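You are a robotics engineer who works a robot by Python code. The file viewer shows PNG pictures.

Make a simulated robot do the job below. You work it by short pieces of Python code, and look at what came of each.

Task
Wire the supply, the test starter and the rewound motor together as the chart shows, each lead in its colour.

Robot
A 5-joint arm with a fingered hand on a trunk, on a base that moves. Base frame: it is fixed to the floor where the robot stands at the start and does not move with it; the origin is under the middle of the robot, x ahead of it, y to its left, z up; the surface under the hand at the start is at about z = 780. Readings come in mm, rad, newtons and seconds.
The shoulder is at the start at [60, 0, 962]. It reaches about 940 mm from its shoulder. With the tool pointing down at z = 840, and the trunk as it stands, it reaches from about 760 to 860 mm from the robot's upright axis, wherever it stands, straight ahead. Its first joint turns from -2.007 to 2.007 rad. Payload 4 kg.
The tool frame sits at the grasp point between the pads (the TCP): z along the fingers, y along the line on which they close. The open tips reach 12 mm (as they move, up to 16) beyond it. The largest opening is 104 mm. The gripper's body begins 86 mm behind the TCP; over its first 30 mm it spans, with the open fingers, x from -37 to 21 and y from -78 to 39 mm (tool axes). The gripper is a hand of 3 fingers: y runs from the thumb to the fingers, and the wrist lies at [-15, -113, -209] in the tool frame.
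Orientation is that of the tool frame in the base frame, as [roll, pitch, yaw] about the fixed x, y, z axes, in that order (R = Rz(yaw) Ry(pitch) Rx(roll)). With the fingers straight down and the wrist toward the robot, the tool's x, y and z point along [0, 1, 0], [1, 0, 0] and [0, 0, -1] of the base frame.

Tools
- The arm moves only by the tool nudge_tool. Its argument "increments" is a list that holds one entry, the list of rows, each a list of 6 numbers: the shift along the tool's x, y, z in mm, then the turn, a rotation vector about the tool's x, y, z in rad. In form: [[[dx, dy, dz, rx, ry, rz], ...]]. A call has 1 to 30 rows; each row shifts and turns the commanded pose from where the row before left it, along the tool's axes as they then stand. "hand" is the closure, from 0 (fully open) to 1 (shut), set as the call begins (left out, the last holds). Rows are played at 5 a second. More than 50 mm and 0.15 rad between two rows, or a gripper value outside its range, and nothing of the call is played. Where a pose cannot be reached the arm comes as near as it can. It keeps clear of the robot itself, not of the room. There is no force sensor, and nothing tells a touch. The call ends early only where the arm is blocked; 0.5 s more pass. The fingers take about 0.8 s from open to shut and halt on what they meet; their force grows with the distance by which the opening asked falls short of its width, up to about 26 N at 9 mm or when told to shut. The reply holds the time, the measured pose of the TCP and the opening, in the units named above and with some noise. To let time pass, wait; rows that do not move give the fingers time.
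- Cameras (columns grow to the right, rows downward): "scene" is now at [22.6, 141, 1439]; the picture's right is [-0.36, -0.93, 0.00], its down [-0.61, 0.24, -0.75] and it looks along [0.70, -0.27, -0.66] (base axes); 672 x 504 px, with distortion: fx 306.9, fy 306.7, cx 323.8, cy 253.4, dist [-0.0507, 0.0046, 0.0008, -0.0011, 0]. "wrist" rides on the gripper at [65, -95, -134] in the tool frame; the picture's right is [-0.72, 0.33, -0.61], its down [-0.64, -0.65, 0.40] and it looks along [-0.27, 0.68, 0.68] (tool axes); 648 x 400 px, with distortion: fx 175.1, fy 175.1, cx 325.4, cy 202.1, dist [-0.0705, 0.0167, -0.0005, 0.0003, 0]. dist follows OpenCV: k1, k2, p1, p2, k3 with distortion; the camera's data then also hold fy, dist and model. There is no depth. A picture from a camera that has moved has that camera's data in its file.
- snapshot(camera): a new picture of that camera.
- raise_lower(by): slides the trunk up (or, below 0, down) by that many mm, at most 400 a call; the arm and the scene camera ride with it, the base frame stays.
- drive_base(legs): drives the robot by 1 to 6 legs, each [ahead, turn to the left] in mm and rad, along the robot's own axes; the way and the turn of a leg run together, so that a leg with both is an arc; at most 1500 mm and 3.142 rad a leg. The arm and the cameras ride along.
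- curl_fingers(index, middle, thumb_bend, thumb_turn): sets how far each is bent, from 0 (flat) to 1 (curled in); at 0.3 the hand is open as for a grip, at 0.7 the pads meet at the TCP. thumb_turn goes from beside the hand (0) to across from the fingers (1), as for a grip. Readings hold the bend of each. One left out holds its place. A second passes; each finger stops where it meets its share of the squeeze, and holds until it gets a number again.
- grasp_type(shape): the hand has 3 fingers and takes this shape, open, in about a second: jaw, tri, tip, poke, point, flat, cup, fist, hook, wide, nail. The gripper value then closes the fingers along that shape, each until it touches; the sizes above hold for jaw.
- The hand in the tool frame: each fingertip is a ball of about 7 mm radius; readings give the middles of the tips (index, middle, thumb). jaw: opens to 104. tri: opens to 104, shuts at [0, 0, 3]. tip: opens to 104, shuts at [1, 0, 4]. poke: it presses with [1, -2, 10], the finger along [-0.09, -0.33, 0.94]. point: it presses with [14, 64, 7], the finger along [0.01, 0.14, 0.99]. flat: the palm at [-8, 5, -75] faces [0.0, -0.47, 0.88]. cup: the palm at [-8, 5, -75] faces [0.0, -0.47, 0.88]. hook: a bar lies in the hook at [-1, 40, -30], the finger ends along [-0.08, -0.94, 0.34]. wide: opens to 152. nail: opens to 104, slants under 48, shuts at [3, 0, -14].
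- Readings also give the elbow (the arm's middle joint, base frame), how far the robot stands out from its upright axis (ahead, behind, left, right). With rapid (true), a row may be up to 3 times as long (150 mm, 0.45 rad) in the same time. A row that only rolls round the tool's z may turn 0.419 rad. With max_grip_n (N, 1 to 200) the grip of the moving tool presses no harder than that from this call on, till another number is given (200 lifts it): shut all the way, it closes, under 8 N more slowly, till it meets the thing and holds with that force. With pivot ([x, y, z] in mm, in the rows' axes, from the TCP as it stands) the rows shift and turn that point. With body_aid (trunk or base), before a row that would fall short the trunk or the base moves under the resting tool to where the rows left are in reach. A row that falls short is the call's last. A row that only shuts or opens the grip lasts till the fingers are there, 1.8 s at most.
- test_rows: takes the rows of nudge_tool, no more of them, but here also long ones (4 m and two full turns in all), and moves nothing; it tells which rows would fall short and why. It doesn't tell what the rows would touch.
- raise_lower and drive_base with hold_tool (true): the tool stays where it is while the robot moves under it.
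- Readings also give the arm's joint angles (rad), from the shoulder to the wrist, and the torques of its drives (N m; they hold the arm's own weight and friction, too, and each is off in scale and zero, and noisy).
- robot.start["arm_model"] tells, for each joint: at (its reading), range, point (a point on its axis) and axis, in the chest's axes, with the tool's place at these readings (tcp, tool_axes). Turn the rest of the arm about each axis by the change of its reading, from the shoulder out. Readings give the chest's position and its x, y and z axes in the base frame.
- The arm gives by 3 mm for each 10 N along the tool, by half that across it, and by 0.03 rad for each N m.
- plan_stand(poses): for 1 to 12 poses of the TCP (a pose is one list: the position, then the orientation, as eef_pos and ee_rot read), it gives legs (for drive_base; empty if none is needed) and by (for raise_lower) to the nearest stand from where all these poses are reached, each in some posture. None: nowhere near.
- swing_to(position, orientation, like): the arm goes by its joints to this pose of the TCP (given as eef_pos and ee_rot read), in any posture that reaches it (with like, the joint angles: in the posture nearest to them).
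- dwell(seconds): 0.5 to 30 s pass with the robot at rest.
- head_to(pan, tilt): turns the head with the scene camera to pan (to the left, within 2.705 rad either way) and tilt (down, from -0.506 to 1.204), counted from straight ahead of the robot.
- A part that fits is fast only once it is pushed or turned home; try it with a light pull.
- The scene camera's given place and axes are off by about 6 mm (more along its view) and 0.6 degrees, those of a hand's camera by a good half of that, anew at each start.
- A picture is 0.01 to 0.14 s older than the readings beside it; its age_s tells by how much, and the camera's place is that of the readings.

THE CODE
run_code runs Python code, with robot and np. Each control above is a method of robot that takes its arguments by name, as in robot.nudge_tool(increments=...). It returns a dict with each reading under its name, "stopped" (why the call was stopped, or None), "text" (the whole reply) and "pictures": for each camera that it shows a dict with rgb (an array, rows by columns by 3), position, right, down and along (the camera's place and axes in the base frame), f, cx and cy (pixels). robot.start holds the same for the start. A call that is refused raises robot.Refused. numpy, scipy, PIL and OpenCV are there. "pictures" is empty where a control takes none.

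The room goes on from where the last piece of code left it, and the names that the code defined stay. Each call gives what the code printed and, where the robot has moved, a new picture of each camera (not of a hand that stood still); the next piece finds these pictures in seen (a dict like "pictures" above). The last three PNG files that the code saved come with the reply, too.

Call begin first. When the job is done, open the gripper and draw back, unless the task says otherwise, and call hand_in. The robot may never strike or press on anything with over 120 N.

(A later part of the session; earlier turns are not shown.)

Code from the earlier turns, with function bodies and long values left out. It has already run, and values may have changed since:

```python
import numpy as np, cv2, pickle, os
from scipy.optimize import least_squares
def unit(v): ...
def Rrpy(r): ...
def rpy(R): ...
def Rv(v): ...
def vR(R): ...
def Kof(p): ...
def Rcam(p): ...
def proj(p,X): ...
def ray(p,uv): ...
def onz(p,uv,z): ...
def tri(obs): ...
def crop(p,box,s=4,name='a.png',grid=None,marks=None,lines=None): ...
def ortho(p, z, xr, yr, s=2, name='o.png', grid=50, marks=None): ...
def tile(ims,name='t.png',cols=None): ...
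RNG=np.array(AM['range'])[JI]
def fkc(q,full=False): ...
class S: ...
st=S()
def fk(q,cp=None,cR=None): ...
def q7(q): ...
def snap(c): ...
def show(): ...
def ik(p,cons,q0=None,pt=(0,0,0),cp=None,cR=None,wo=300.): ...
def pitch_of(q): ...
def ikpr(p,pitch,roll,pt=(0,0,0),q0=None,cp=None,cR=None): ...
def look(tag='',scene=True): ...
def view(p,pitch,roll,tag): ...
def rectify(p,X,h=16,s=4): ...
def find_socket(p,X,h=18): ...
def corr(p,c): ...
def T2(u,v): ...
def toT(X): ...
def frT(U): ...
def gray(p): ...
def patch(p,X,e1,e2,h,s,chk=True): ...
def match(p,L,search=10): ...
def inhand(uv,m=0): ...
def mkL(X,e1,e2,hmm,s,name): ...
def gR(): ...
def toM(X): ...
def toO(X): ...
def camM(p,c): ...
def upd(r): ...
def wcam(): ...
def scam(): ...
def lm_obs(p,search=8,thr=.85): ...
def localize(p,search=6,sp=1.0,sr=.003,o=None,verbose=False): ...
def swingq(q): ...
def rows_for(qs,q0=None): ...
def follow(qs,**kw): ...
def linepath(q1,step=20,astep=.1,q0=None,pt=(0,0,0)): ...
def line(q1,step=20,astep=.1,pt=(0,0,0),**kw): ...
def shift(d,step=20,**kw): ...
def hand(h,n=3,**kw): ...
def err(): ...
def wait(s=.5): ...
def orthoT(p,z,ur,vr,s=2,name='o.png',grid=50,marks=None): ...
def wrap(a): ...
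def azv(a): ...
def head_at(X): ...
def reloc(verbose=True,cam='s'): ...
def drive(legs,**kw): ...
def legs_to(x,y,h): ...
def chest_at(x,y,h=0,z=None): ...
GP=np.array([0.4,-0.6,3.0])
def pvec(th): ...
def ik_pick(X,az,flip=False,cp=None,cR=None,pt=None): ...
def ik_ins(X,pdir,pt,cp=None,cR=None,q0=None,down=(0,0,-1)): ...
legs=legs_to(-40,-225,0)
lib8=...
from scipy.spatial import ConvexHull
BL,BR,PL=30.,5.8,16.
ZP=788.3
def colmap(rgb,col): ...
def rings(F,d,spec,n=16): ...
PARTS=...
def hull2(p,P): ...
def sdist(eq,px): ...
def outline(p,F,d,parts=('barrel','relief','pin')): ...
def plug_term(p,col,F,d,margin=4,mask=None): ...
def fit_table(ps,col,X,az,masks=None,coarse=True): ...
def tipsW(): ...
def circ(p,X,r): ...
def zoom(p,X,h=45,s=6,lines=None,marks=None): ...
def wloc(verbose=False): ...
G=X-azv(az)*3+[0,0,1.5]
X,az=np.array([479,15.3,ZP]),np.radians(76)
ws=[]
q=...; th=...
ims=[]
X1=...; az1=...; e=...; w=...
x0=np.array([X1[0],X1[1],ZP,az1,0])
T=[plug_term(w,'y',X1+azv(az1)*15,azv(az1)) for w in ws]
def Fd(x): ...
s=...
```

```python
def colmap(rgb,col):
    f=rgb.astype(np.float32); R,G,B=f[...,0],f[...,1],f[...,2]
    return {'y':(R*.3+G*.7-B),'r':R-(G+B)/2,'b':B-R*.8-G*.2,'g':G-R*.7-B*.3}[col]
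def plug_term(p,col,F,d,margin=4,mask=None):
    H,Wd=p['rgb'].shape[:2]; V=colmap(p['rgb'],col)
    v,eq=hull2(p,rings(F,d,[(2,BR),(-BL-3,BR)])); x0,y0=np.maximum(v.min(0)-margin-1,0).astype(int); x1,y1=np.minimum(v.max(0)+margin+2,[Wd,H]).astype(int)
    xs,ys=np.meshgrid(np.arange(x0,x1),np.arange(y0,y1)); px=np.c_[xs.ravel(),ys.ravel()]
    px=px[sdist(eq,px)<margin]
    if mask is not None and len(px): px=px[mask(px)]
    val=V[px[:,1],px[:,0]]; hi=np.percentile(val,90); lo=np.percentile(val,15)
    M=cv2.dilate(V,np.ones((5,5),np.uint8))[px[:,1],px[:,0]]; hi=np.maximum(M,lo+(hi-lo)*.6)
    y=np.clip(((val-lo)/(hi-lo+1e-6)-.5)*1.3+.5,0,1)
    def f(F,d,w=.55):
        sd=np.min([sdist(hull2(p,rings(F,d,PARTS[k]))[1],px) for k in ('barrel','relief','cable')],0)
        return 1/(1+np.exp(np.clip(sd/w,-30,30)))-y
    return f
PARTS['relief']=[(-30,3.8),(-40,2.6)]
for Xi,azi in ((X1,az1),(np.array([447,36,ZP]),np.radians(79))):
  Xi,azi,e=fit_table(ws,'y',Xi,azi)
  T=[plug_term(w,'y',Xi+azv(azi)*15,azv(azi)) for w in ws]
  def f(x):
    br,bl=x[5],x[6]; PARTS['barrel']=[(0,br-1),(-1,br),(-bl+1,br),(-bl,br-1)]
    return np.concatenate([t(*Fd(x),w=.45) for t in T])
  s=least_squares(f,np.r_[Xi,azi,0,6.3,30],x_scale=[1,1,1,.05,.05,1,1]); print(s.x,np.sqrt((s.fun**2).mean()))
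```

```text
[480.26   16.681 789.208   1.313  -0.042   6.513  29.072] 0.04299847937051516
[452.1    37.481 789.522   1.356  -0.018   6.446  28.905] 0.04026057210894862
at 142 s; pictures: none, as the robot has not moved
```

```python
BL,BR,ZP=29.5,6.5,789.2
PARTS['barrel']=[(0,BR-1),(-1,BR),(-BL+1,BR),(-BL,BR-1)]; PARTS['relief']=[(-BL,3.8),(-BL-10,2.5)]; PARTS['cable']=[(-BL-10,2.),(-BL-22,2.)]
X,az,e=fit_table(ws,'y',X1,az1); print(X,np.degrees(az),e)
G=X-azv(az)*3; G[2]=790.0
q,th,e=ik_pick(G+[0,0,30],az); line(q)
q,th,e=ik_pick(G+[0,0,8],az); line(q,8); wait(); w=wloc(True)
d=st.pt+st.Rt@GP-(G+[0,0,8]); print('off',d)
q,th,e=ik_pick(G-d*[1,1,.5],az); line(q,4); wait(); w0=wloc(True); print('at',st.pt+st.Rt@GP-G, st.tips, st.tau)
hand(1.0,6); print(st.w,st.tips.tolist(),st.r['bend']); w=wloc(True); print('at',st.pt+st.Rt@GP-G,st.tau)
tile([zoom(p,X,40,8,outline(p,X+azv(az)*BL/2,azv(az))) for p in (w0,w)],'a.png')
```

```text
[480.332  16.969 789.2  ] 75.70998232358757 0.04625500826562491
loc n 17 res 0.05 dpos [-0.225 -0.565  0.181] drot [ 0.326 -0.372 -0.081]
off [-0.519  0.523  0.305]
loc n 13 res 0.04 dpos [-0.147 -0.435 -0.039] drot [ 0.26 -2.    0.84]
at [ 2.286 -0.157 -0.661] [[  0.1  19.6   4.1]
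 [ -7.9  -3.2 -46.3]
 [  0.7 -20.7   2.6]] [ -0.16 -12.25  -3.99  -0.67  -0.07]
7.2 [[0.5, 7.3, 3.1], [-7.8, -3.2, -56.9], [0.6, -12.6, 1.2]] [0.7, 1.0, 0.66, 1.0]
loc n 14 res 0.05 dpos [-0.646 -0.617 -0.455] drot [ 0.182 -0.203 -0.733]
at [ 0.928 -1.719  0.653] [  0.38 -11.11  -3.66  -0.3   -0.12]
at 149 s; pictures: scene, wrist, a.png
```

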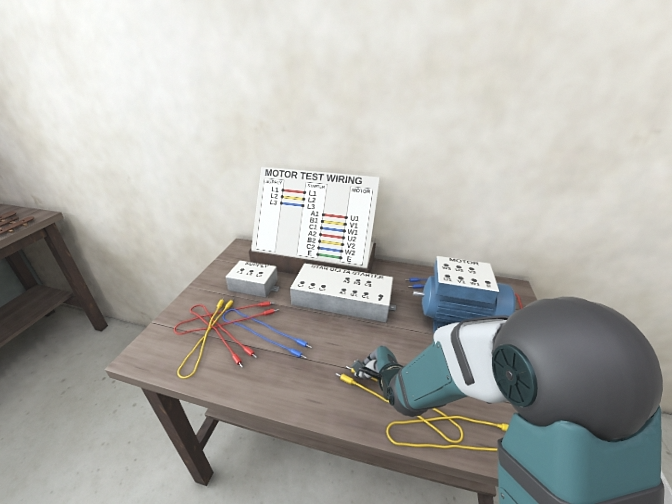

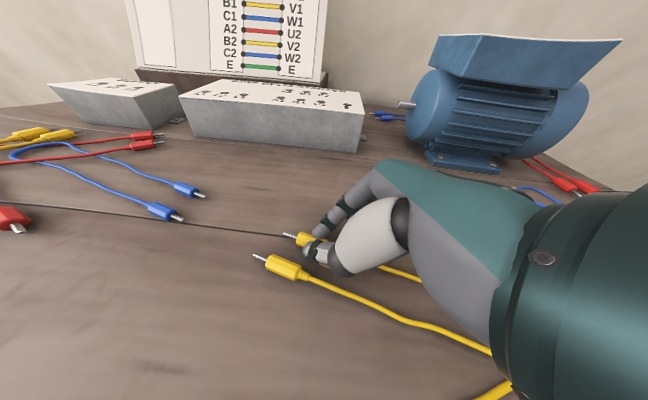

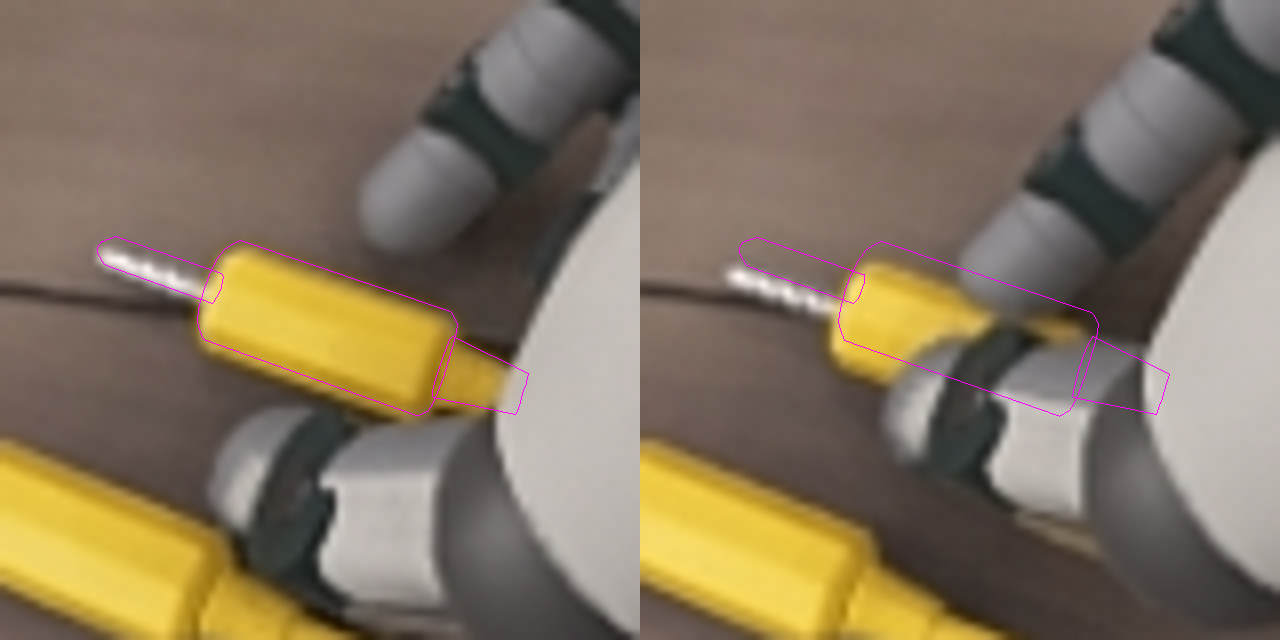

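```python
shift([0,0,15],3); wait(); print(st.w,st.tips.tolist()); w1=wloc(True)
shift([0,0,35],6); wait(); print(st.w,st.tips.tolist()); w2=wloc(True)
tile([crop(p,(270,200,350,280),8,None,lines=[circ(p,st.pt+st.Rt@t,6.5) for t in st.tips[[0,2]]] if p is w2 else None) for p in (w1,w2)],'a.png')
```

```text
0.0 [[3.8, 1.8, 3.1], [-8.6, -3.8, -48.5], [0.0, -5.2, 1.9]]
loc n 18 res 0.04 dpos [ 0.371 -0.322 -0.284] drot [ 1.    -0.454  0.678]
0.0 [[4.5, -11.9, -3.1], [-8.5, -2.4, -57.7], [-5.9, 6.5, -2.5]]
loc n 30 res 0.07 dpos [ 0.222 -0.776  0.416] drot [-0.046  1.848 -0.04 ]
at 153 s; pictures: scene, wrist, a.png
```

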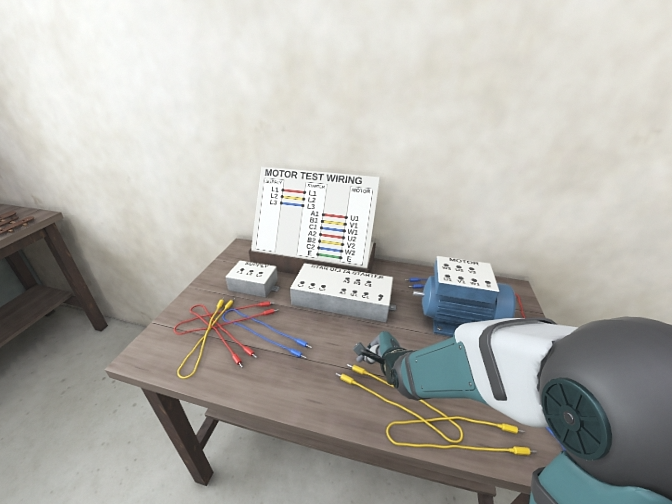

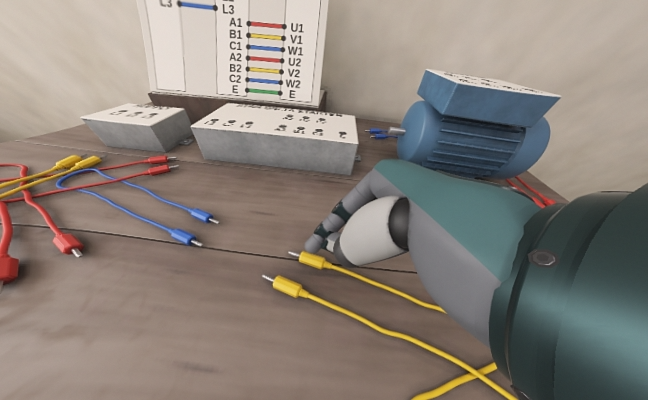

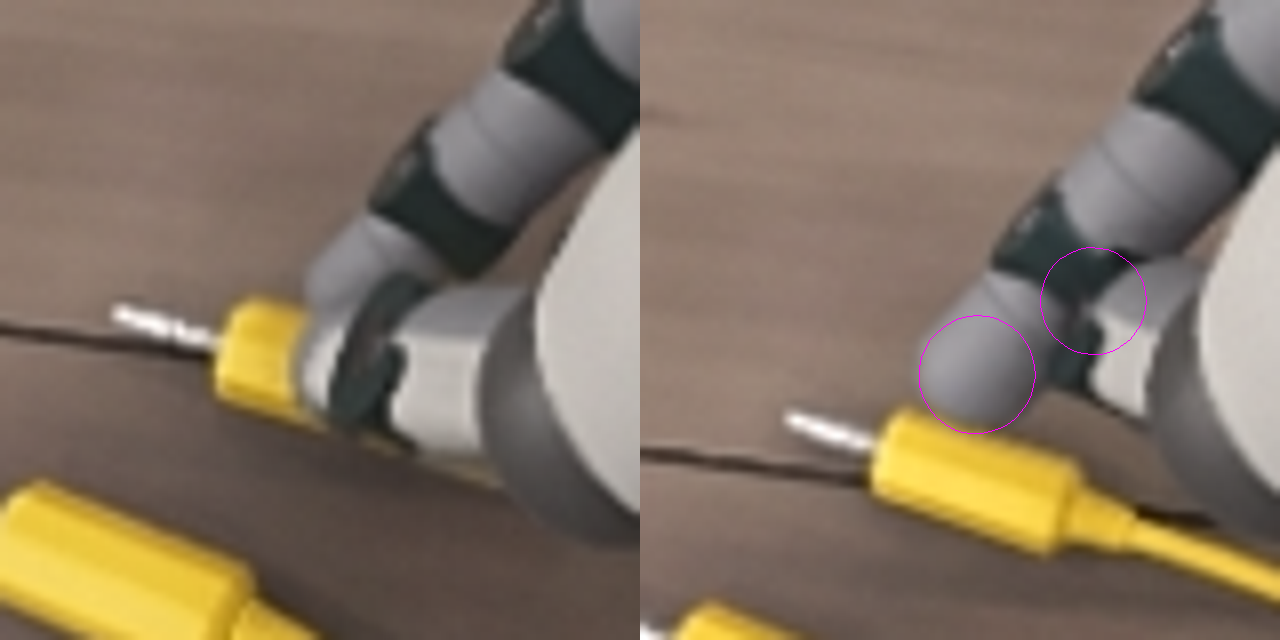

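```python
hand(0.76,5); print(st.w,st.tips.tolist())
def ik_pick(X,az,flip=False,cp=None,cR=None,pt=None,gam=0.04):
    """y across the plug and level (thumb side lower by gam); returns q, tilt theta (pin towards +x tool), error"""
    pt=GP if pt is None else pt; e2=azv(az); e1=azv(az-np.pi/2)*np.cos(gam)+np.array([0,0,np.sin(gam)])
    q0,_=ikpr(X,3.8 if flip else 2.3,-2.4 if flip else -0.7,pt=pt,cp=cp,cR=cR)
    best=None
    for r0 in ((-2.4,2.4) if flip else (.7,-.7)):
        q0[4]=r0; q,e=ik(X,[((0,1,0),e1)],q0=q0,pt=pt,cp=cp,cR=cR)
        if best is None or e<best[1]-.01: best=(q,e)
    q,e=best; R=fk(q,cp,cR)[1]; l=R.T@e2
    return q,np.arctan2(l[2],l[0]),e
q,th,e=ik_pick(X-azv(az)*45+[0,0,40],az); line(q); wait(); w=wloc()
X,az,e=fit_table([w],'y',X,az); print(X,np.degrees(az),e)
G=X-azv(az)*2; G[2]=790.0
q,th,e=ik_pick(G+[0,0,25],az); line(q)
q,th,e=ik_pick(G+[0,0,5],az); line(q,8); wait()
for dz in (3,1.5,0,-1.5,-3,-4.5):
    q,th,e=ik_pick(G+[0,0,dz],az); line(q,4); wait(); w=wloc()
    T=st.pt+st.tips@st.Rt.T
    print(dz,'GP',(st.pt+st.Rt@GP-G).round(1),'tips z',T[[0,2],2].round(1),st.tips[[0,2]].tolist(),st.tau)
```

```text
23.4 [[-0.8, 19.0, 4.0], [-8.8, -3.9, -47.3], [-0.5, -21.0, 2.8]]
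[483.888  16.913 789.2  ] 77.39961496243026 0.0551730999860215
3 GP [-1.  -0.9  2.9] tips z [792.3 791.6] [[-0.8, 19.0, 4.0], [-0.5, -21.0, 2.8]] [ -0.15 -13.15  -4.53  -0.92   0.  ]
1.5 GP [ 0.1 -0.4  1.1] tips z [790.5 789.9] [[-0.8, 19.0, 4.0], [-0.5, -21.0, 2.8]] [ -0.3  -12.52  -4.32  -0.81  -0.01]
0 GP [0.3 0.2 0.7] tips z [790.  790.1] [[-0.8, 19.0, 4.0], [1.4, -20.0, 3.3]] [ -0.72 -11.58  -3.71  -0.72  -0.03]
-1.5 GP [-0.7 -0.4  0.5] tips z [789.8 791.1] [[-0.8, 19.0, 4.0], [1.5, -20.7, 2.0]] [ -0.51 -10.37  -3.     0.01  -0.17]
-3 GP [-2.   1.3  1.9] tips z [791.2 792.4] [[-0.8, 19.0, 4.0], [0.3, -19.5, 1.4]] [-1.25 -6.93 -2.07  0.51 -0.31]
-4.5 GP [-1.6 -0.5  0.5] tips z [789.7 789.1] [[-0.8, 19.0, 4.0], [0.1, -17.7, 3.7]] [-2.89 -5.72 -0.61  1.21 -0.34]
at 165 s; pictures: scene, wrist
```

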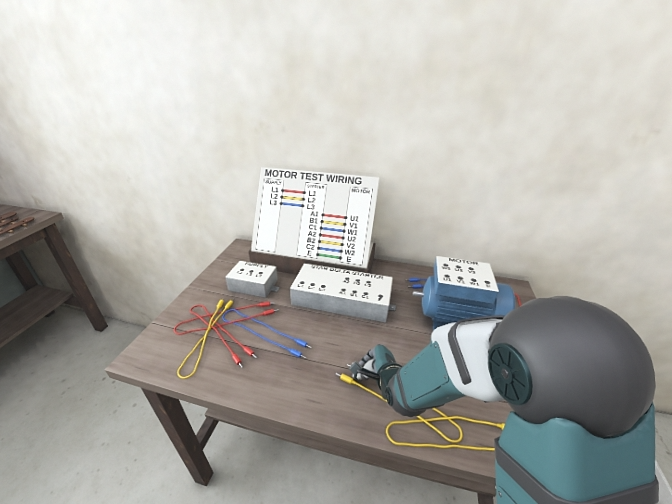

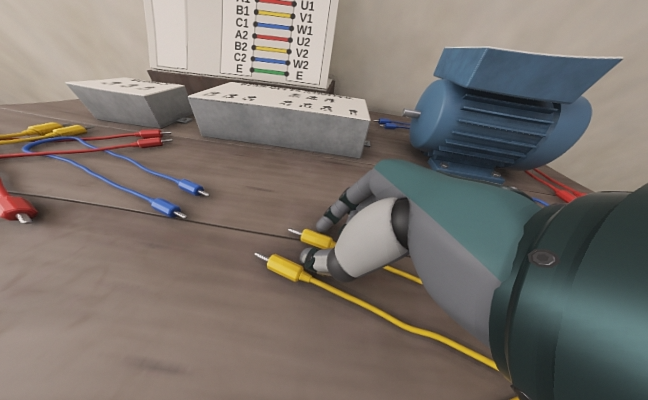

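```python
q,th,e=ik_pick(G+[0,0,2],az); line(q,4); wait()
q,th,e=ik_pick(G+[0,0,-1],az); line(q,4); wait(); print(st.tau)
hand(1.0,8,max_grip_n=6); print(st.w,st.tips.tolist(),st.r['bend'],st.tau); w0=wloc(); print((st.pt+st.tips@st.Rt.T)[[0,2]])
shift([0,0,15],3); wait(); print(st.w,st.tips.tolist()); w1=wloc(True)
shift([0,0,35],6); wait(); print(st.w,st.tips.tolist()); w2=wloc(True)
tile([crop(p,(270,200,350,280),6,None) for p in (w0,w1,w2)],'a.png')
```

```text
[  0.22 -10.49  -3.94  -0.39  -0.14]
7.3 [[0.7, 8.4, 4.6], [-9.4, -3.0, -58.0], [1.2, -13.9, 3.5]] [0.68, 1.0, 0.66, 1.0] [  0.16 -11.3   -3.87  -0.49  -0.11]
[[491.587  14.99  788.693]
 [469.75   19.661 788.974]]
0.0 [[1.7, 2.2, 3.2], [-8.1, -2.8, -51.9], [-0.1, -7.6, 2.2]]
loc n 18 res 0.05 dpos [-0.018  0.016 -0.322] drot [ 0.826 -2.967  1.726]
0.0 [[0.9, 2.6, 4.6], [-8.3, -4.0, -48.4], [-0.7, -8.1, 3.8]]
loc n 30 res 0.06 dpos [0.412 0.236 1.065] drot [-0.103  0.301  0.774]
at 178 s; pictures: scene, wrist, a.png
```

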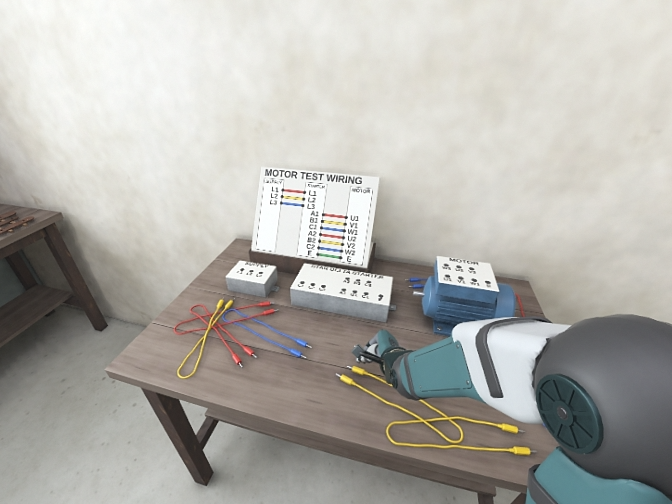

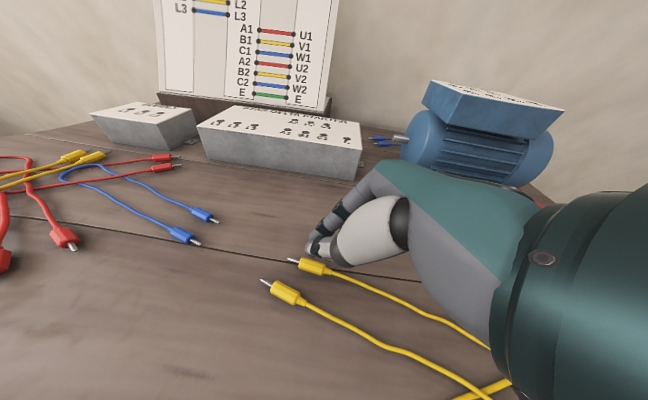

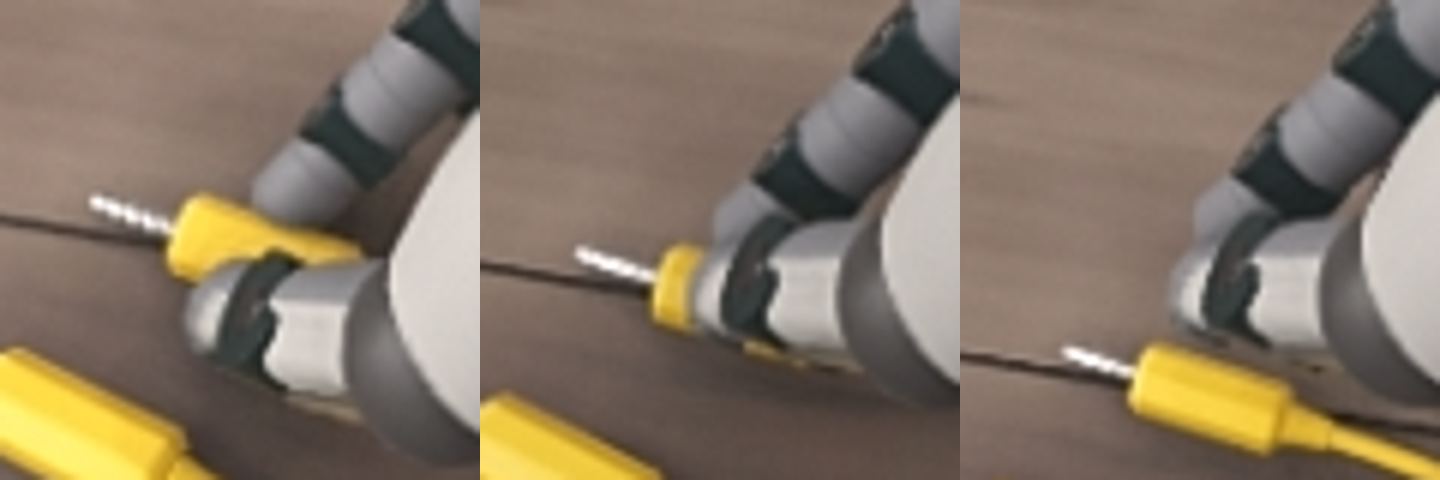

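```python
hand(0.76,4); shift([0,0,150],30)
H=st.cp+st.cR@np.array([25,145,490])
best=None
for q0 in ([-.9,-.25,1.0,1.9,.8],[-.9,-.25,1.0,1.9,-.8],[-.3,-.25,1.0,1.9,0],[-.3,-.25,1.0,1.9,2.9],[-1.2,-.25,1.0,1.9,2.5]):
    def f(q):
        p,R=fk(q); v=H-p; return np.r_[(np.linalg.norm(v)-230)/100,np.cross(R[:,0],unit(v))*3,(q-q0)*.02]
    s=least_squares(f,q0,bounds=(RNG[:,0]+.03,RNG[:,1]-.03)); p,R=fk(s.x); print(s.x,s.cost,p-st.cp,R.T@(H-p))
```

```text
[-1.447 -0.284  0.252  1.542  1.652] 0.0003428706905903617 [ 41.28  129.141 718.771] [-229.99    -0.009    0.003]
[-0.969 -0.284  0.085  1.619 -0.963] 0.0001898523882785057 [117.08   47.925 676.612] [229.983  -0.003  -0.004]
[-0.897 -0.284  0.065  1.644 -0.932] 0.0004333839376902064 [115.464  39.214 672.561] [229.936  -0.02   -0.02 ]
[-0.588 -0.284  0.065  1.854  2.107] 0.00031795736857955897 [100.588  54.86  687.239] [-229.97     0.002   -0.017]
[-0.983 -0.284  0.188  1.686  1.936] 0.00021428059715615486 [ 95.235 103.586 704.771] [-229.983    0.003   -0.009]
at 183 s; pictures: scene, wrist
```

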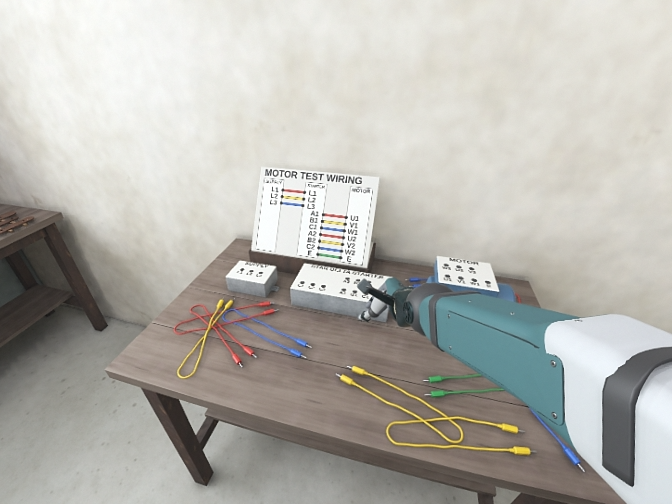

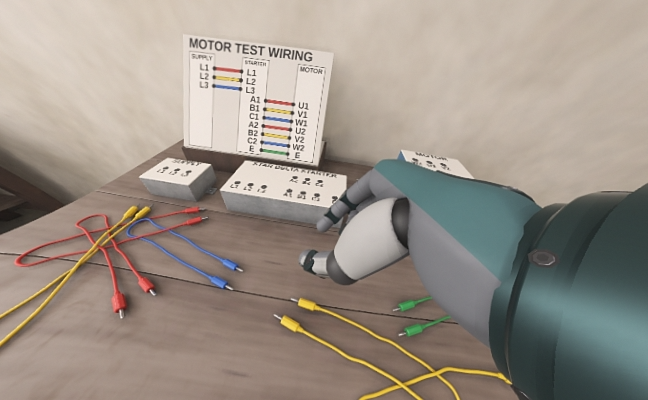

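```python
sol=[]
for q0 in ([-.9,-.25,1.0,1.9,.8],[-.9,-.25,1.0,1.9,-.8],[-.3,-.25,1.0,1.9,0],[-.3,-.25,1.0,1.9,2.9],[-1.2,-.25,1.0,1.9,2.5],[-.3,-.25,1.0,1.9,-2.5]):
    def f(q):
        p,R=fk(q); v=H-p; return np.r_[(np.linalg.norm(v)-230)/200,np.cross(R[:,0],unit(v))*3,(q-q0)*.02,max(0,-unit(v)[2]-.5)*10]
    s=least_squares(f,q0,bounds=(RNG[:,0]+.03,RNG[:,1]-.03)); p,R=fk(s.x); print(s.x,s.cost,p-st.cp,R.T@(H-p)); sol.append(s.x)
```

```text
[-1.925 -0.26   0.532  1.977  0.768] 0.3200588477272484 [-37.119 158.521 526.814] [-72.853  -1.391  -3.157]
[-0.549 -0.284  0.163  1.977 -0.569] 0.04114670711616097 [127.966  34.871 578.243] [175.149  -1.357  -4.059]
[-0.549 -0.284  0.162  1.977 -0.569] 0.04118842415478084 [127.963  34.862 578.247] [175.154  -1.366  -4.062]
[-0.876 -0.284  0.505  1.977  2.25 ] 0.22611696808023193 [168.793 160.089 576.872] [-165.951  -17.25   -28.032]
[-0.876 -0.284  0.505  1.977  2.25 ] 0.225999667092859 [168.762 160.127 576.856] [-165.921  -17.247  -28.022]
[-0.822 -0.284  0.463  1.977 -2.972] 2.8777409595179027 [198.089 119.31  585.803] [-120.539  107.723 -117.855]
at 183 s; pictures: none, as the robot has not moved
```

```python
def f(q):
    p,R=fk(q); v=H-p; return np.r_[(np.linalg.norm(v)-240)/30,np.cross(R[:,0],unit(v))*3,(q-sol[1])*.02,max(0,-unit(v)[2]-.5)*10]
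s=least_squares(f,sol[1],bounds=(RNG[:,0]+.04,RNG[:,1]-.04)); qv=s.x; p,R=fk(qv); print(qv,p-st.cp,R.T@(H-p),p+R@np.array([65,-95,-134])-H)
qback=st.qc.copy()
swingq(np.array([-.4,0,1.0,1.2,0])); swingq(qv); show(); head_at(st.p)
ims=[]
for sh,hs in (('tip',(0.87,)),('nail',(0.6,0.75,0.87,0.94,1.0))):
    upd(robot.grasp_type(shape=sh))
    for h in hs:
        hand(h,5,max_grip_n=5); s=scam(); print(sh,h,st.w,st.tips[[0,2]].tolist(),st.r['bend'])
        ims.append(zoom(s,st.p+st.R@np.array([0,0,-20]),70,3.5,lines=[circ(s,t,7) for t in tipsW()[[0,2]]]))
tile(ims,'t.png',3)
```

```text
Traceback (most recent call last):
  File "code31", line 4, in <module>
    s=least_squares(f,sol[1],bounds=(RNG[:,0]+.04,RNG[:,1]-.04)); qv=s.x; p,R=fk(qv); print(qv,p-st.cp,R.T@(H-p),p+R@np.array([65,-95,-134])-H)
ValueError: Initial guess is outside of provided bounds
at 183 s; pictures: none, as the robot has not moved
```

```python
s=least_squares(f,np.clip(sol[1],RNG[:,0]+.05,RNG[:,1]-.05),bounds=(RNG[:,0]+.04,RNG[:,1]-.04)); qv=s.x; p,R=fk(qv); print(qv,p-st.cp,R.T@(H-p),p+R@np.array([65,-95,-134])-H)
qback=st.qc.copy()
swingq(np.array([-.4,0,1.0,1.2,0])); swingq(qv); show(); head_at(st.p)
ims=[]
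for sh,hs in (('tip',(0.87,)),('nail',(0.6,0.75,0.87,0.94,1.0))):
    upd(robot.grasp_type(shape=sh))
    for h in hs:
        hand(h,5,max_grip_n=5); s=scam(); print(sh,h,st.w,st.tips[[0,2]].tolist(),st.r['bend'])
        ims.append(zoom(s,st.p+st.R@np.array([0,0,-20]),70,3.5,lines=[circ(s,t,7) for t in tipsW()[[0,2]]]))
tile(ims,'t.png',3)
```

```text
[-0.33  -0.264  0.215  1.81  -0.781] [175.407  25.46  607.1  ] [210.316 -32.406 -74.717] [ -25.11  -128.636  106.637]
t 187.1 p [ 132.815 -201.88  1572.5  ] rpy [2.482 0.768 2.093] q [-0.332 -0.171  0.028  1.904 -0.784] w 24.0 base [ -40.749 -224.051    0.008] cz 966.4999999999999 stopped None
tip 0.87 14.1 [[1.3, 13.6, 4.2], [0.4, -14.8, 3.2]] [0.65, 0.93, 0.65, 1.0]
nail 0.6 42.5 [[1.3, 27.4, -13.7], [1.8, -27.6, -14.7]] [0.64, 0.93, 0.42, 1.0]
nail 0.75 26.5 [[2.2, 19.8, -13.9], [1.8, -20.2, -15.6]] [0.71, 0.93, 0.5, 1.0]
nail 0.87 14.1 [[3.6, 14.8, -13.8], [2.2, -13.7, -14.7]] [0.73, 0.93, 0.5, 1.0]
nail 0.94 6.6 [[4.2, 10.4, -14.0], [1.9, -11.0, -15.1]] [0.74, 0.93, 0.5, 1.0]
nail 1.0 0.1 [[4.2, 5.5, -13.5], [3.2, -7.7, -15.8]] [0.76, 0.99, 0.51, 1.0]
at 204 s; pictures: scene, wrist, t.png
```

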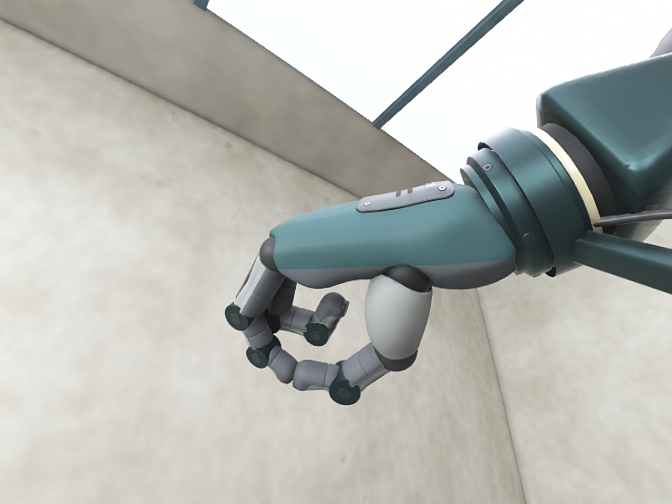

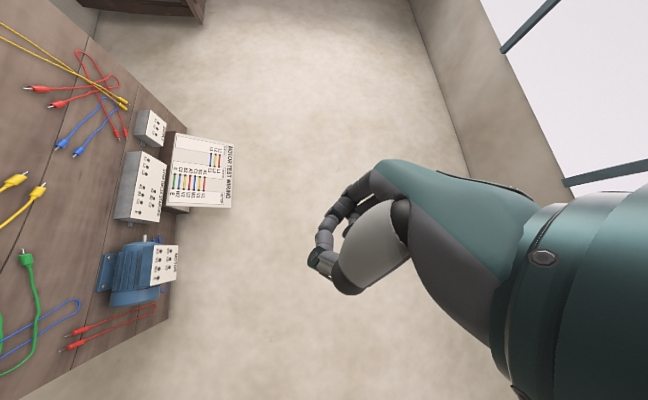

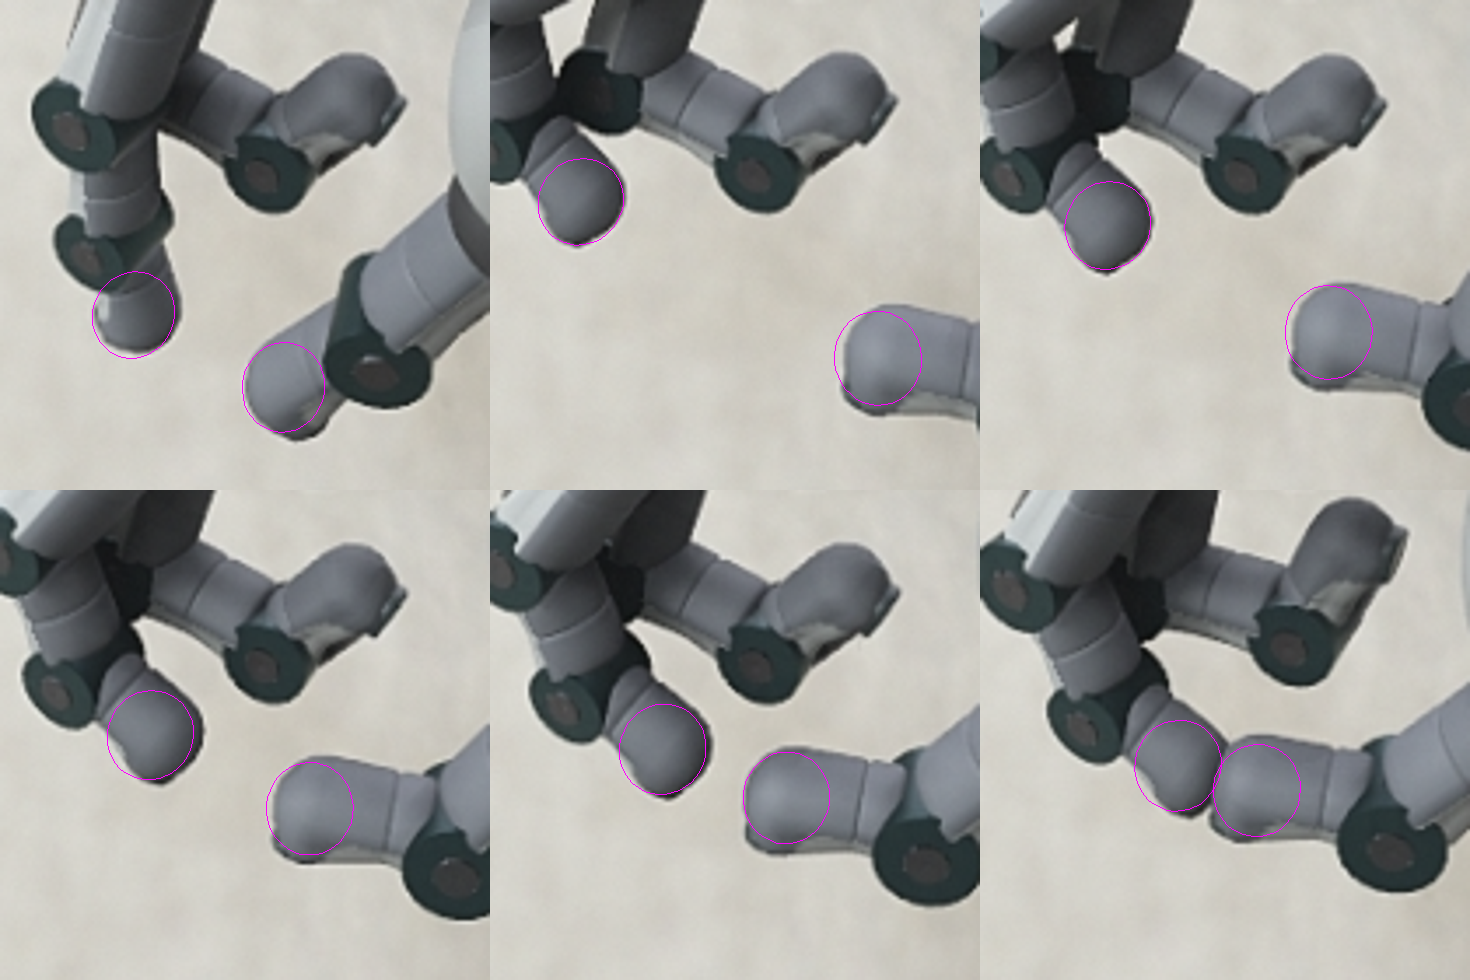

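```python
hand(0.6,3); swingq(np.array([-.4,0,1.0,1.2,0])); upd(robot.grasp_type(shape='tip')); swingq(qback); head_at([600,0,800]); hand(0.76,5)
def look_plug(col,X,az,flip=False,back=45,up=40):
    q,th,e=ik_pick(X-azv(az)*back+[0,0,up],az,flip); assert e<1,(q,e); line(q); wait(); w=wloc()
    X,az,e=fit_table([w],col,X,az); print('plug',X,np.degrees(az).round(1),'rms',round(e,3)); return X,az,w
X,az,w=look_plug('y',X,az)
G=X-azv(az)*0; G[2]=790.0
q,th,e=ik_pick(G+[0,0,25],az); line(q)
q,th,e=ik_pick(G+[0,0,4],az); line(q,8); wait(); t0=st.tau.copy()
q,th,e=ik_pick(G+[0,0,-1.5],az); line(q,2); wait(); print(st.tau-t0,st.tips[[0,2]].tolist())
ims=[crop(wloc(),(275,210,345,270),5,None)]
hand(1.0,8,max_grip_n=3); print(st.w,st.tips[[0,2]].tolist(),st.tau-t0); ims.append(crop(wloc(),(275,210,345,270),5,None))
for i in range(6):
    shift([0,0,1.5]); w=wloc(); ims.append(crop(w,(275,210,345,270),5,None)); print(i,(st.pt+st.Rt@GP)[2].round(1),st.w,st.tips[[0,2]].tolist(),st.tau-t0)
tile(ims,'t.png',4)
```

```text
plug [481.71   16.698 789.2  ] 80.6 rms 0.05
[-0.79  2.25  1.03  0.54 -0.09] [[-0.6, 20.8, 4.7], [0.7, -20.5, 3.8]]
3.6 [[1.1, 10.0, 5.0], [2.0, -12.6, 3.8]] [ 0.42  2.39  1.1   0.6  -0.13]
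0 789.9 3.6 [[1.1, 10.0, 5.0], [2.0, -12.6, 3.8]] [ 0.99  1.74  1.14  0.35 -0.13]
1 791.7 3.5 [[1.1, 10.0, 5.0], [1.3, -13.1, 2.9]] [ 0.2   0.33  0.14 -0.01 -0.04]
2 793.5 3.2 [[1.1, 10.0, 5.0], [0.8, -11.4, 3.1]] [ 0.07  0.39  0.04  0.13 -0.02]
3 793.5 3.2 [[0.8, 8.9, 5.4], [0.3, -10.9, 3.4]] [-0.03  0.11  0.26  0.14 -0.01]
4 797.2 3.5 [[2.4, 4.6, 3.1], [1.1, -8.9, 3.2]] [-0.06  0.44  0.37  0.25  0.  ]
5 797.4 2.6 [[1.4, 3.4, 3.3], [1.2, -7.9, 2.4]] [-0.03  0.29  0.19  0.16  0.  ]
at 230 s; pictures: scene, wrist, t.png
```

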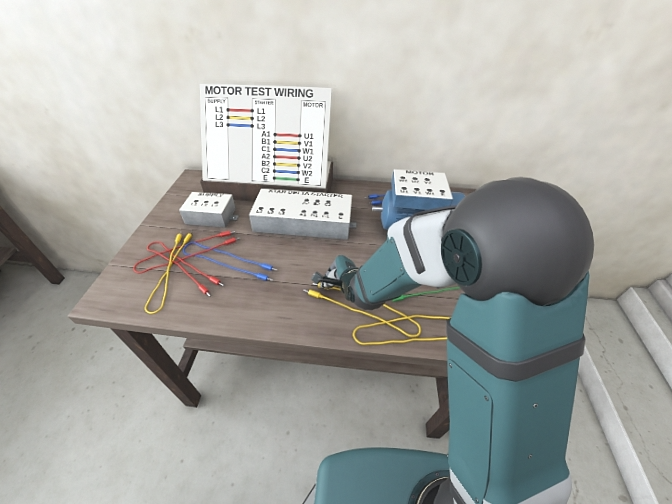

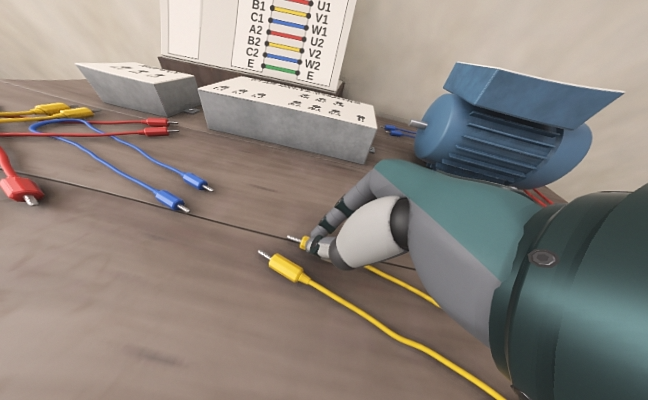

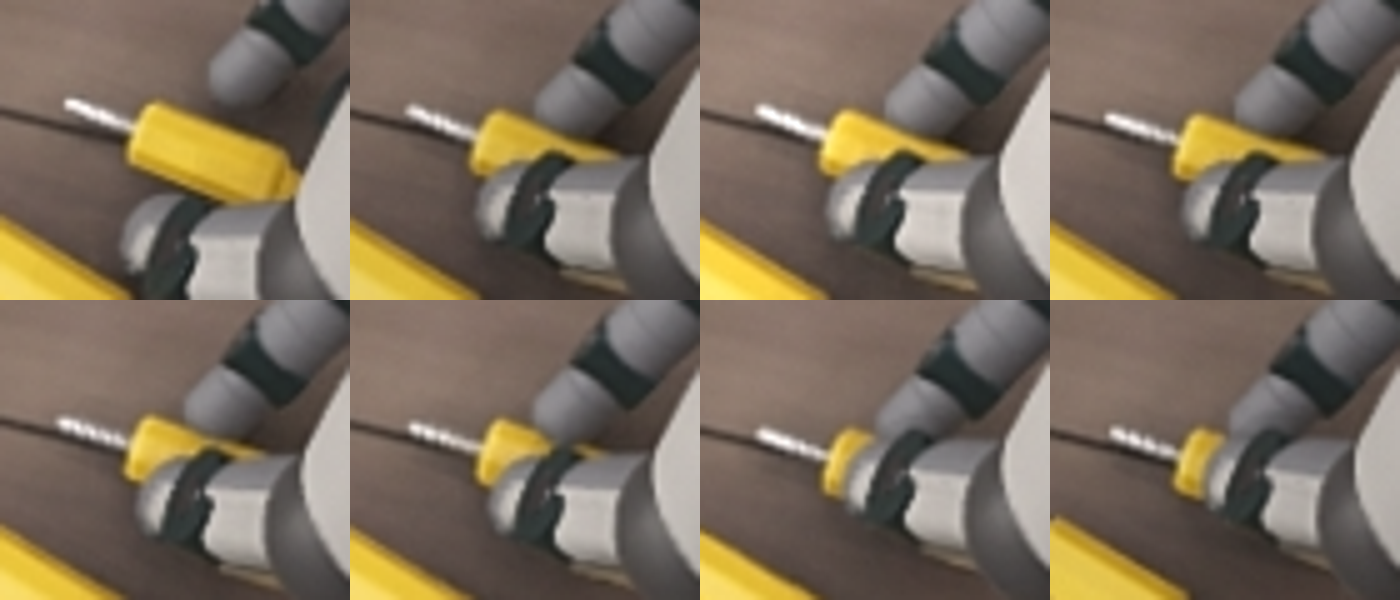

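```python
hand(0.76,5); shift([0,0,25],10)
X,az,w=look_plug('y',X,az)
Xb,azb,e=fit_table([w],'y',[452,37.5],np.radians(78)); print(Xb,np.degrees(azb),e,(Xb-X)@azv(az),(Xb-X)@azv(az-np.pi/2))
G=X+azv(az)*((Xb-X)@azv(az)-4); G[2]=791.0
q,th,e=ik_pick(G+[0,0,25],az); line(q)
q,th,e=ik_pick(G,az); line(q,5); wait()
for h in (.65,.5,.35,.2,.1): hand(h,2,max_grip_n=10); print(st.w,st.tips[[0,2]].tolist())
hand(.3,2); shift([0,0,40],10)
X,az,w=look_plug('y',X,az)
```

```text
plug [480.457  16.358 789.2  ] 83.3 rms 0.048
[452.716  37.517 789.2  ] 73.23743765018537 0.05065414960501397 17.77435153351467 -30.022203861757532
37.1 [[-0.3, 25.1, 4.0], [0.1, -27.3, 3.4]]
53.5 [[-0.5, 33.2, 3.8], [0.6, -37.5, 2.5]]
69.5 [[-0.1, 40.4, 4.3], [0.6, -44.2, 2.1]]
83.8 [[0.0, 47.5, 4.4], [-0.1, -51.8, 2.6]]
94.4 [[-0.5, 53.3, 4.5], [-0.6, -53.9, 2.8]]
plug [480.75   16.607 789.2  ] 83.1 rms 0.047
at 249 s; pictures: scene, wrist
```

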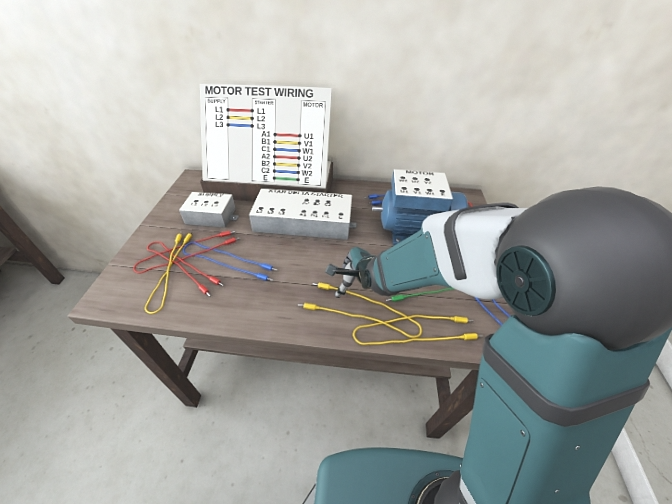

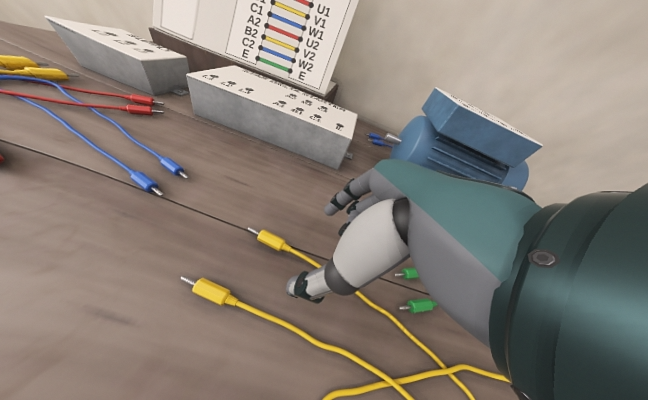

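```python
upd(robot.grasp_type(shape='nail')); hand(0.76,5); print(st.w,st.tips.tolist())
GP=np.array([2.6,0,-14.4])
G=X.copy(); G[2]=790.0
q,th,e=ik_pick(G+[0,0,25],az); line(q); print(np.degrees(th))
q,th,e=ik_pick(G+[0,0,7],az); line(q,8); wait(); t0=st.tau.copy(); w=wloc(); off=st.pt+st.Rt@GP-G-[0,0,7]; print(off)
def force(t0):
    p,R,P,A=fkc(st.q,True); J=np.array([np.cross(A[i],p+R@GP-P[i]) for i in range(5)])/1000
    Wt=np.array([1,1,1.3,2,2]); return -st.cR@np.linalg.lstsq(J*Wt[:,None],(st.tau-t0)*Wt,rcond=None)[0]
for dz in (5,3.5,2,.5,-1,-2.5):
    q,th,e=ik_pick(G+[0,0,dz],az); line(q,4); wait(); w=wloc(); F=force(t0)
    print(dz,'GP',(st.pt+st.Rt@GP-G).round(1),'tips z',(st.pt+st.tips@st.Rt.T)[[0,2],2].round(1),'F',F.round(1))
    if F[2]>3: break
ims=[crop(w,(270,200,360,280),4,None)]
hand(1.0,6,max_grip_n=5); print(st.w,st.tips[[0,2]].tolist(),force(t0)); ims.append(crop(wloc(),(270,200,360,280),4,None))
for i in range(2):
    shift([0,0,16],8); wait(); w=wloc(); ims.append(crop(w,(270,200,360,280),4,None)); print(i,(st.pt+st.Rt@GP)[2].round(1),st.w,st.tips[[0,2]].tolist())
tile(ims,'t.png',4)
```

```text
24.0 [[2.3, 19.3, -13.0], [-9.0, -3.8, -47.4], [2.9, -18.5, -14.4]]
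28.615660420469414
[1.281 0.053 0.922]
5 GP [-0.1  0.4  5. ] tips z [794.4 794.5] F [ 0.3 -0.  -0.2]
3.5 GP [ 0.2 -0.5  4. ] tips z [793.4 793.4] F [ 0.6  0.4 -0.5]
2 GP [ 1.3 -0.5  1.3] tips z [790.7 790.7] F [ 0.5  0.4 -0.2]
0.5 GP [0.7 0.2 1.3] tips z [790.7 790.7] F [ 0.9  0.3 -0.2]
-1 GP [1.2 1.1 0.2] tips z [789.6 789.6] F [0.8 0.1 0.2]
-2.5 GP [ 0.7  0.5 -1.3] tips z [788.  788.6] F [ 1.4 -1.2  2.2]
8.2 [[2.2, 9.1, -13.2], [3.1, -14.6, -15.2]] [ 0.25  -0.452  1.63 ]
0 802.1 8.2 [[2.2, 9.1, -13.2], [3.1, -14.6, -15.2]]
1 819.4 8.2 [[2.2, 9.1, -13.2], [3.1, -14.6, -15.2]]
at 267 s; pictures: scene, wrist, t.png
```

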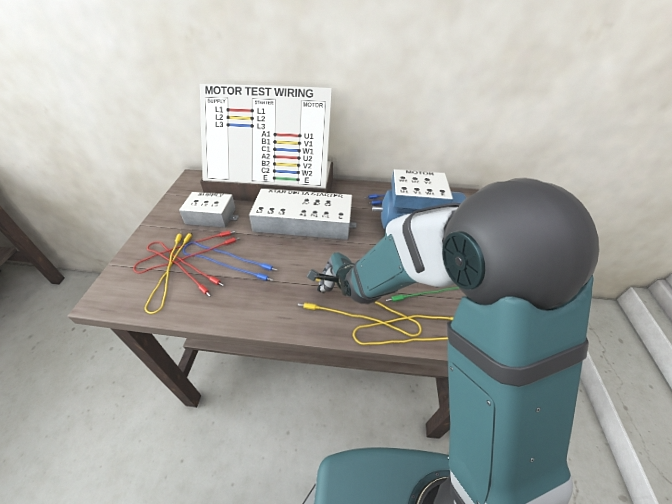

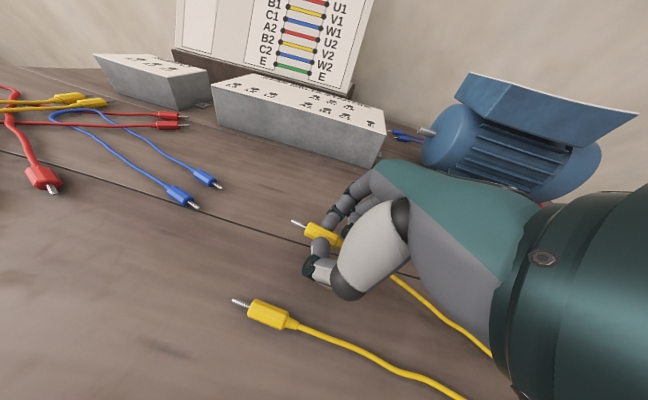

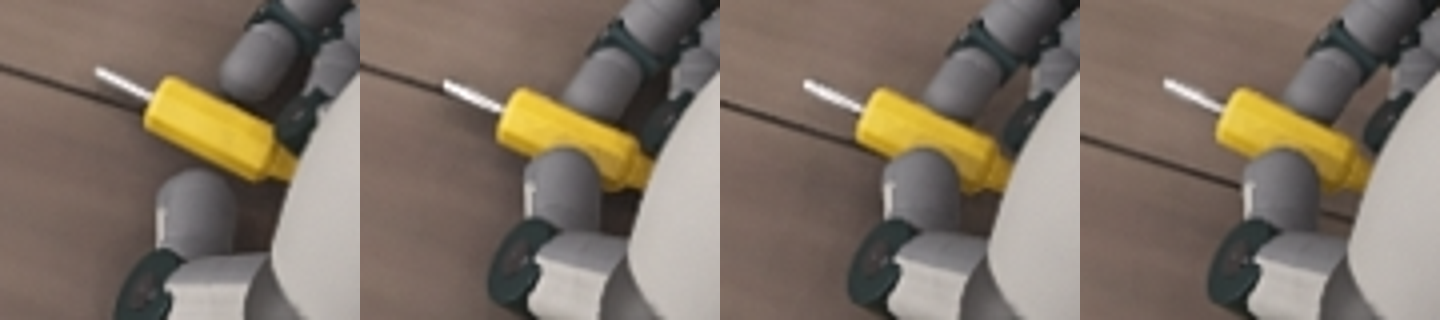

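```python
lib9 = r'''
THENAR=np.array([[338,262],[338,250],[341,240],[346,229],[353,219],[362,208],[380,198],[420,198],[420,310],[330,310]],np.float32)
def hand_mask(p,P,R,tips):
    t=P+R@tips[2]; ip=P+R@(tips[2]+np.array([0,-22,-6.]))
    C=np.concatenate([circ(p,t,8.6),circ(p,ip,9)]); eq=ConvexHull(C).equations; eq2=ConvexHull(THENAR).equations
    return lambda px:(sdist(eq,px)>0.5)&(sdist(eq2,px)>2)
def dvec(th,ps): return np.array([np.cos(th)*np.cos(ps),np.sin(ps),np.sin(th)*np.cos(ps)])
def toolcam(w,P,R):
    q=dict(w); q['position']=R.T@(w['position']-P)
    for k in ('right','down','along'): q[k]=R.T@w[k]
    return q
def fit_hand(wt,col,x0,tips,ymid=None,ps0=0.,sy=.3,sps=.02,extra=(),coarse=False):
    """wt: wrist picture with the camera in tool axes. x=[Fx,Fy,Fz,theta,psi]; F = middle of the front face"""
    x=np.array(x0,float); m=hand_mask(wt,np.zeros(3),np.eye(3),tips); mid=(tips[0]+tips[2])/2
    ymid=mid[1] if ymid is None else ymid
    for margin,w in (((8,1.5),(4,.7),(3.5,.45)) if coarse else ((4,.7),(3.5,.45))):
        T=[plug_term(wt,col,x[:3],dvec(x[3],x[4]),margin,m)]+[plug_term(p,col,x[:3],dvec(x[3],x[4]),margin*.8,mk) for p,mk in extra]
        def f(x):
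            d=dvec(x[3],x[4]); c=x[:3]+d*((mid-x[:3])@d)
            return np.r_[np.concatenate([t(x[:3],d,w=w) for t in T])/.15,(c[1]-ymid)/sy,(x[4]-ps0)/sps]
        s=least_squares(f,x,x_scale=[1,1,1,.05,.05],loss='soft_l1',f_scale=2,max_nfev=30); x=s.x
    return x,np.sqrt((s.fun[:-2]**2).mean())*.15
def hinfo(x,tips):
    mid=(tips[0]+tips[2])/2; d=dvec(x[3],x[4]); s=(x[:3]-mid)@d; c=x[:3]-d*s-mid
    return 'th %.1f psi %.1f face %.1f off %s tip %s'%(np.degrees(x[3]),np.degrees(x[4]),s,c.round(1),(x[:3]+d*PL).round(1))
'''
open('lib9.py','w').write(lib9); exec(lib9)
wt=toolcam(w,st.pt,st.Rt); mid=(st.tips[0]+st.tips[2])/2
xh,e=fit_hand(wt,'y',np.r_[mid+pvec(th)*15,th,0],st.tips,coarse=True); print(hinfo(xh,st.tips),e)
ims=[crop(wt,(280,200,360,270),7,None,lines=outline(wt,xh[:3],dvec(*xh[3:])))]
shift([20,0,70],12)
d=dvec(*xh[3:]); q,e=ik_ins(np.array([600,20,890.]),d,xh[:3]+d*PL); print(q,e)
line(q,15,.08); wait(1); w=wloc(); wt=toolcam(w,st.pt,st.Rt)
xh,e=fit_hand(wt,'y',xh,st.tips,coarse=True); print(hinfo(xh,st.tips),e,st.w,st.tips[[0,2]].tolist())
ims.append(crop(wt,(280,200,360,270),7,None,lines=outline(wt,xh[:3],dvec(*xh[3:]))))
s=scam(); ims.append(zoom(s,st.p,40,6,lines=outline(s,st.pt+st.Rt@xh[:3],st.Rt@dvec(*xh[3:])))); tile(ims,'t.png')
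```

```text
th 23.6 psi 0.1 face 17.4 off [-1.4  0.2  3.3] tip [31.8 -2.5  2.5] 0.06314817200332878
[-0.437  0.393  2.034 -0.53  -1.316] 0.0002570865172681423
th 11.2 psi 10.2 face 18.0 off [-1.5  2.   5.8] tip [33.2  5.7 -1.8] 0.10189040004983564 8.3 [[2.2, 9.1, -13.2], [1.6, -13.8, -15.1]]
at 282 s; pictures: scene, wrist, t.png
```

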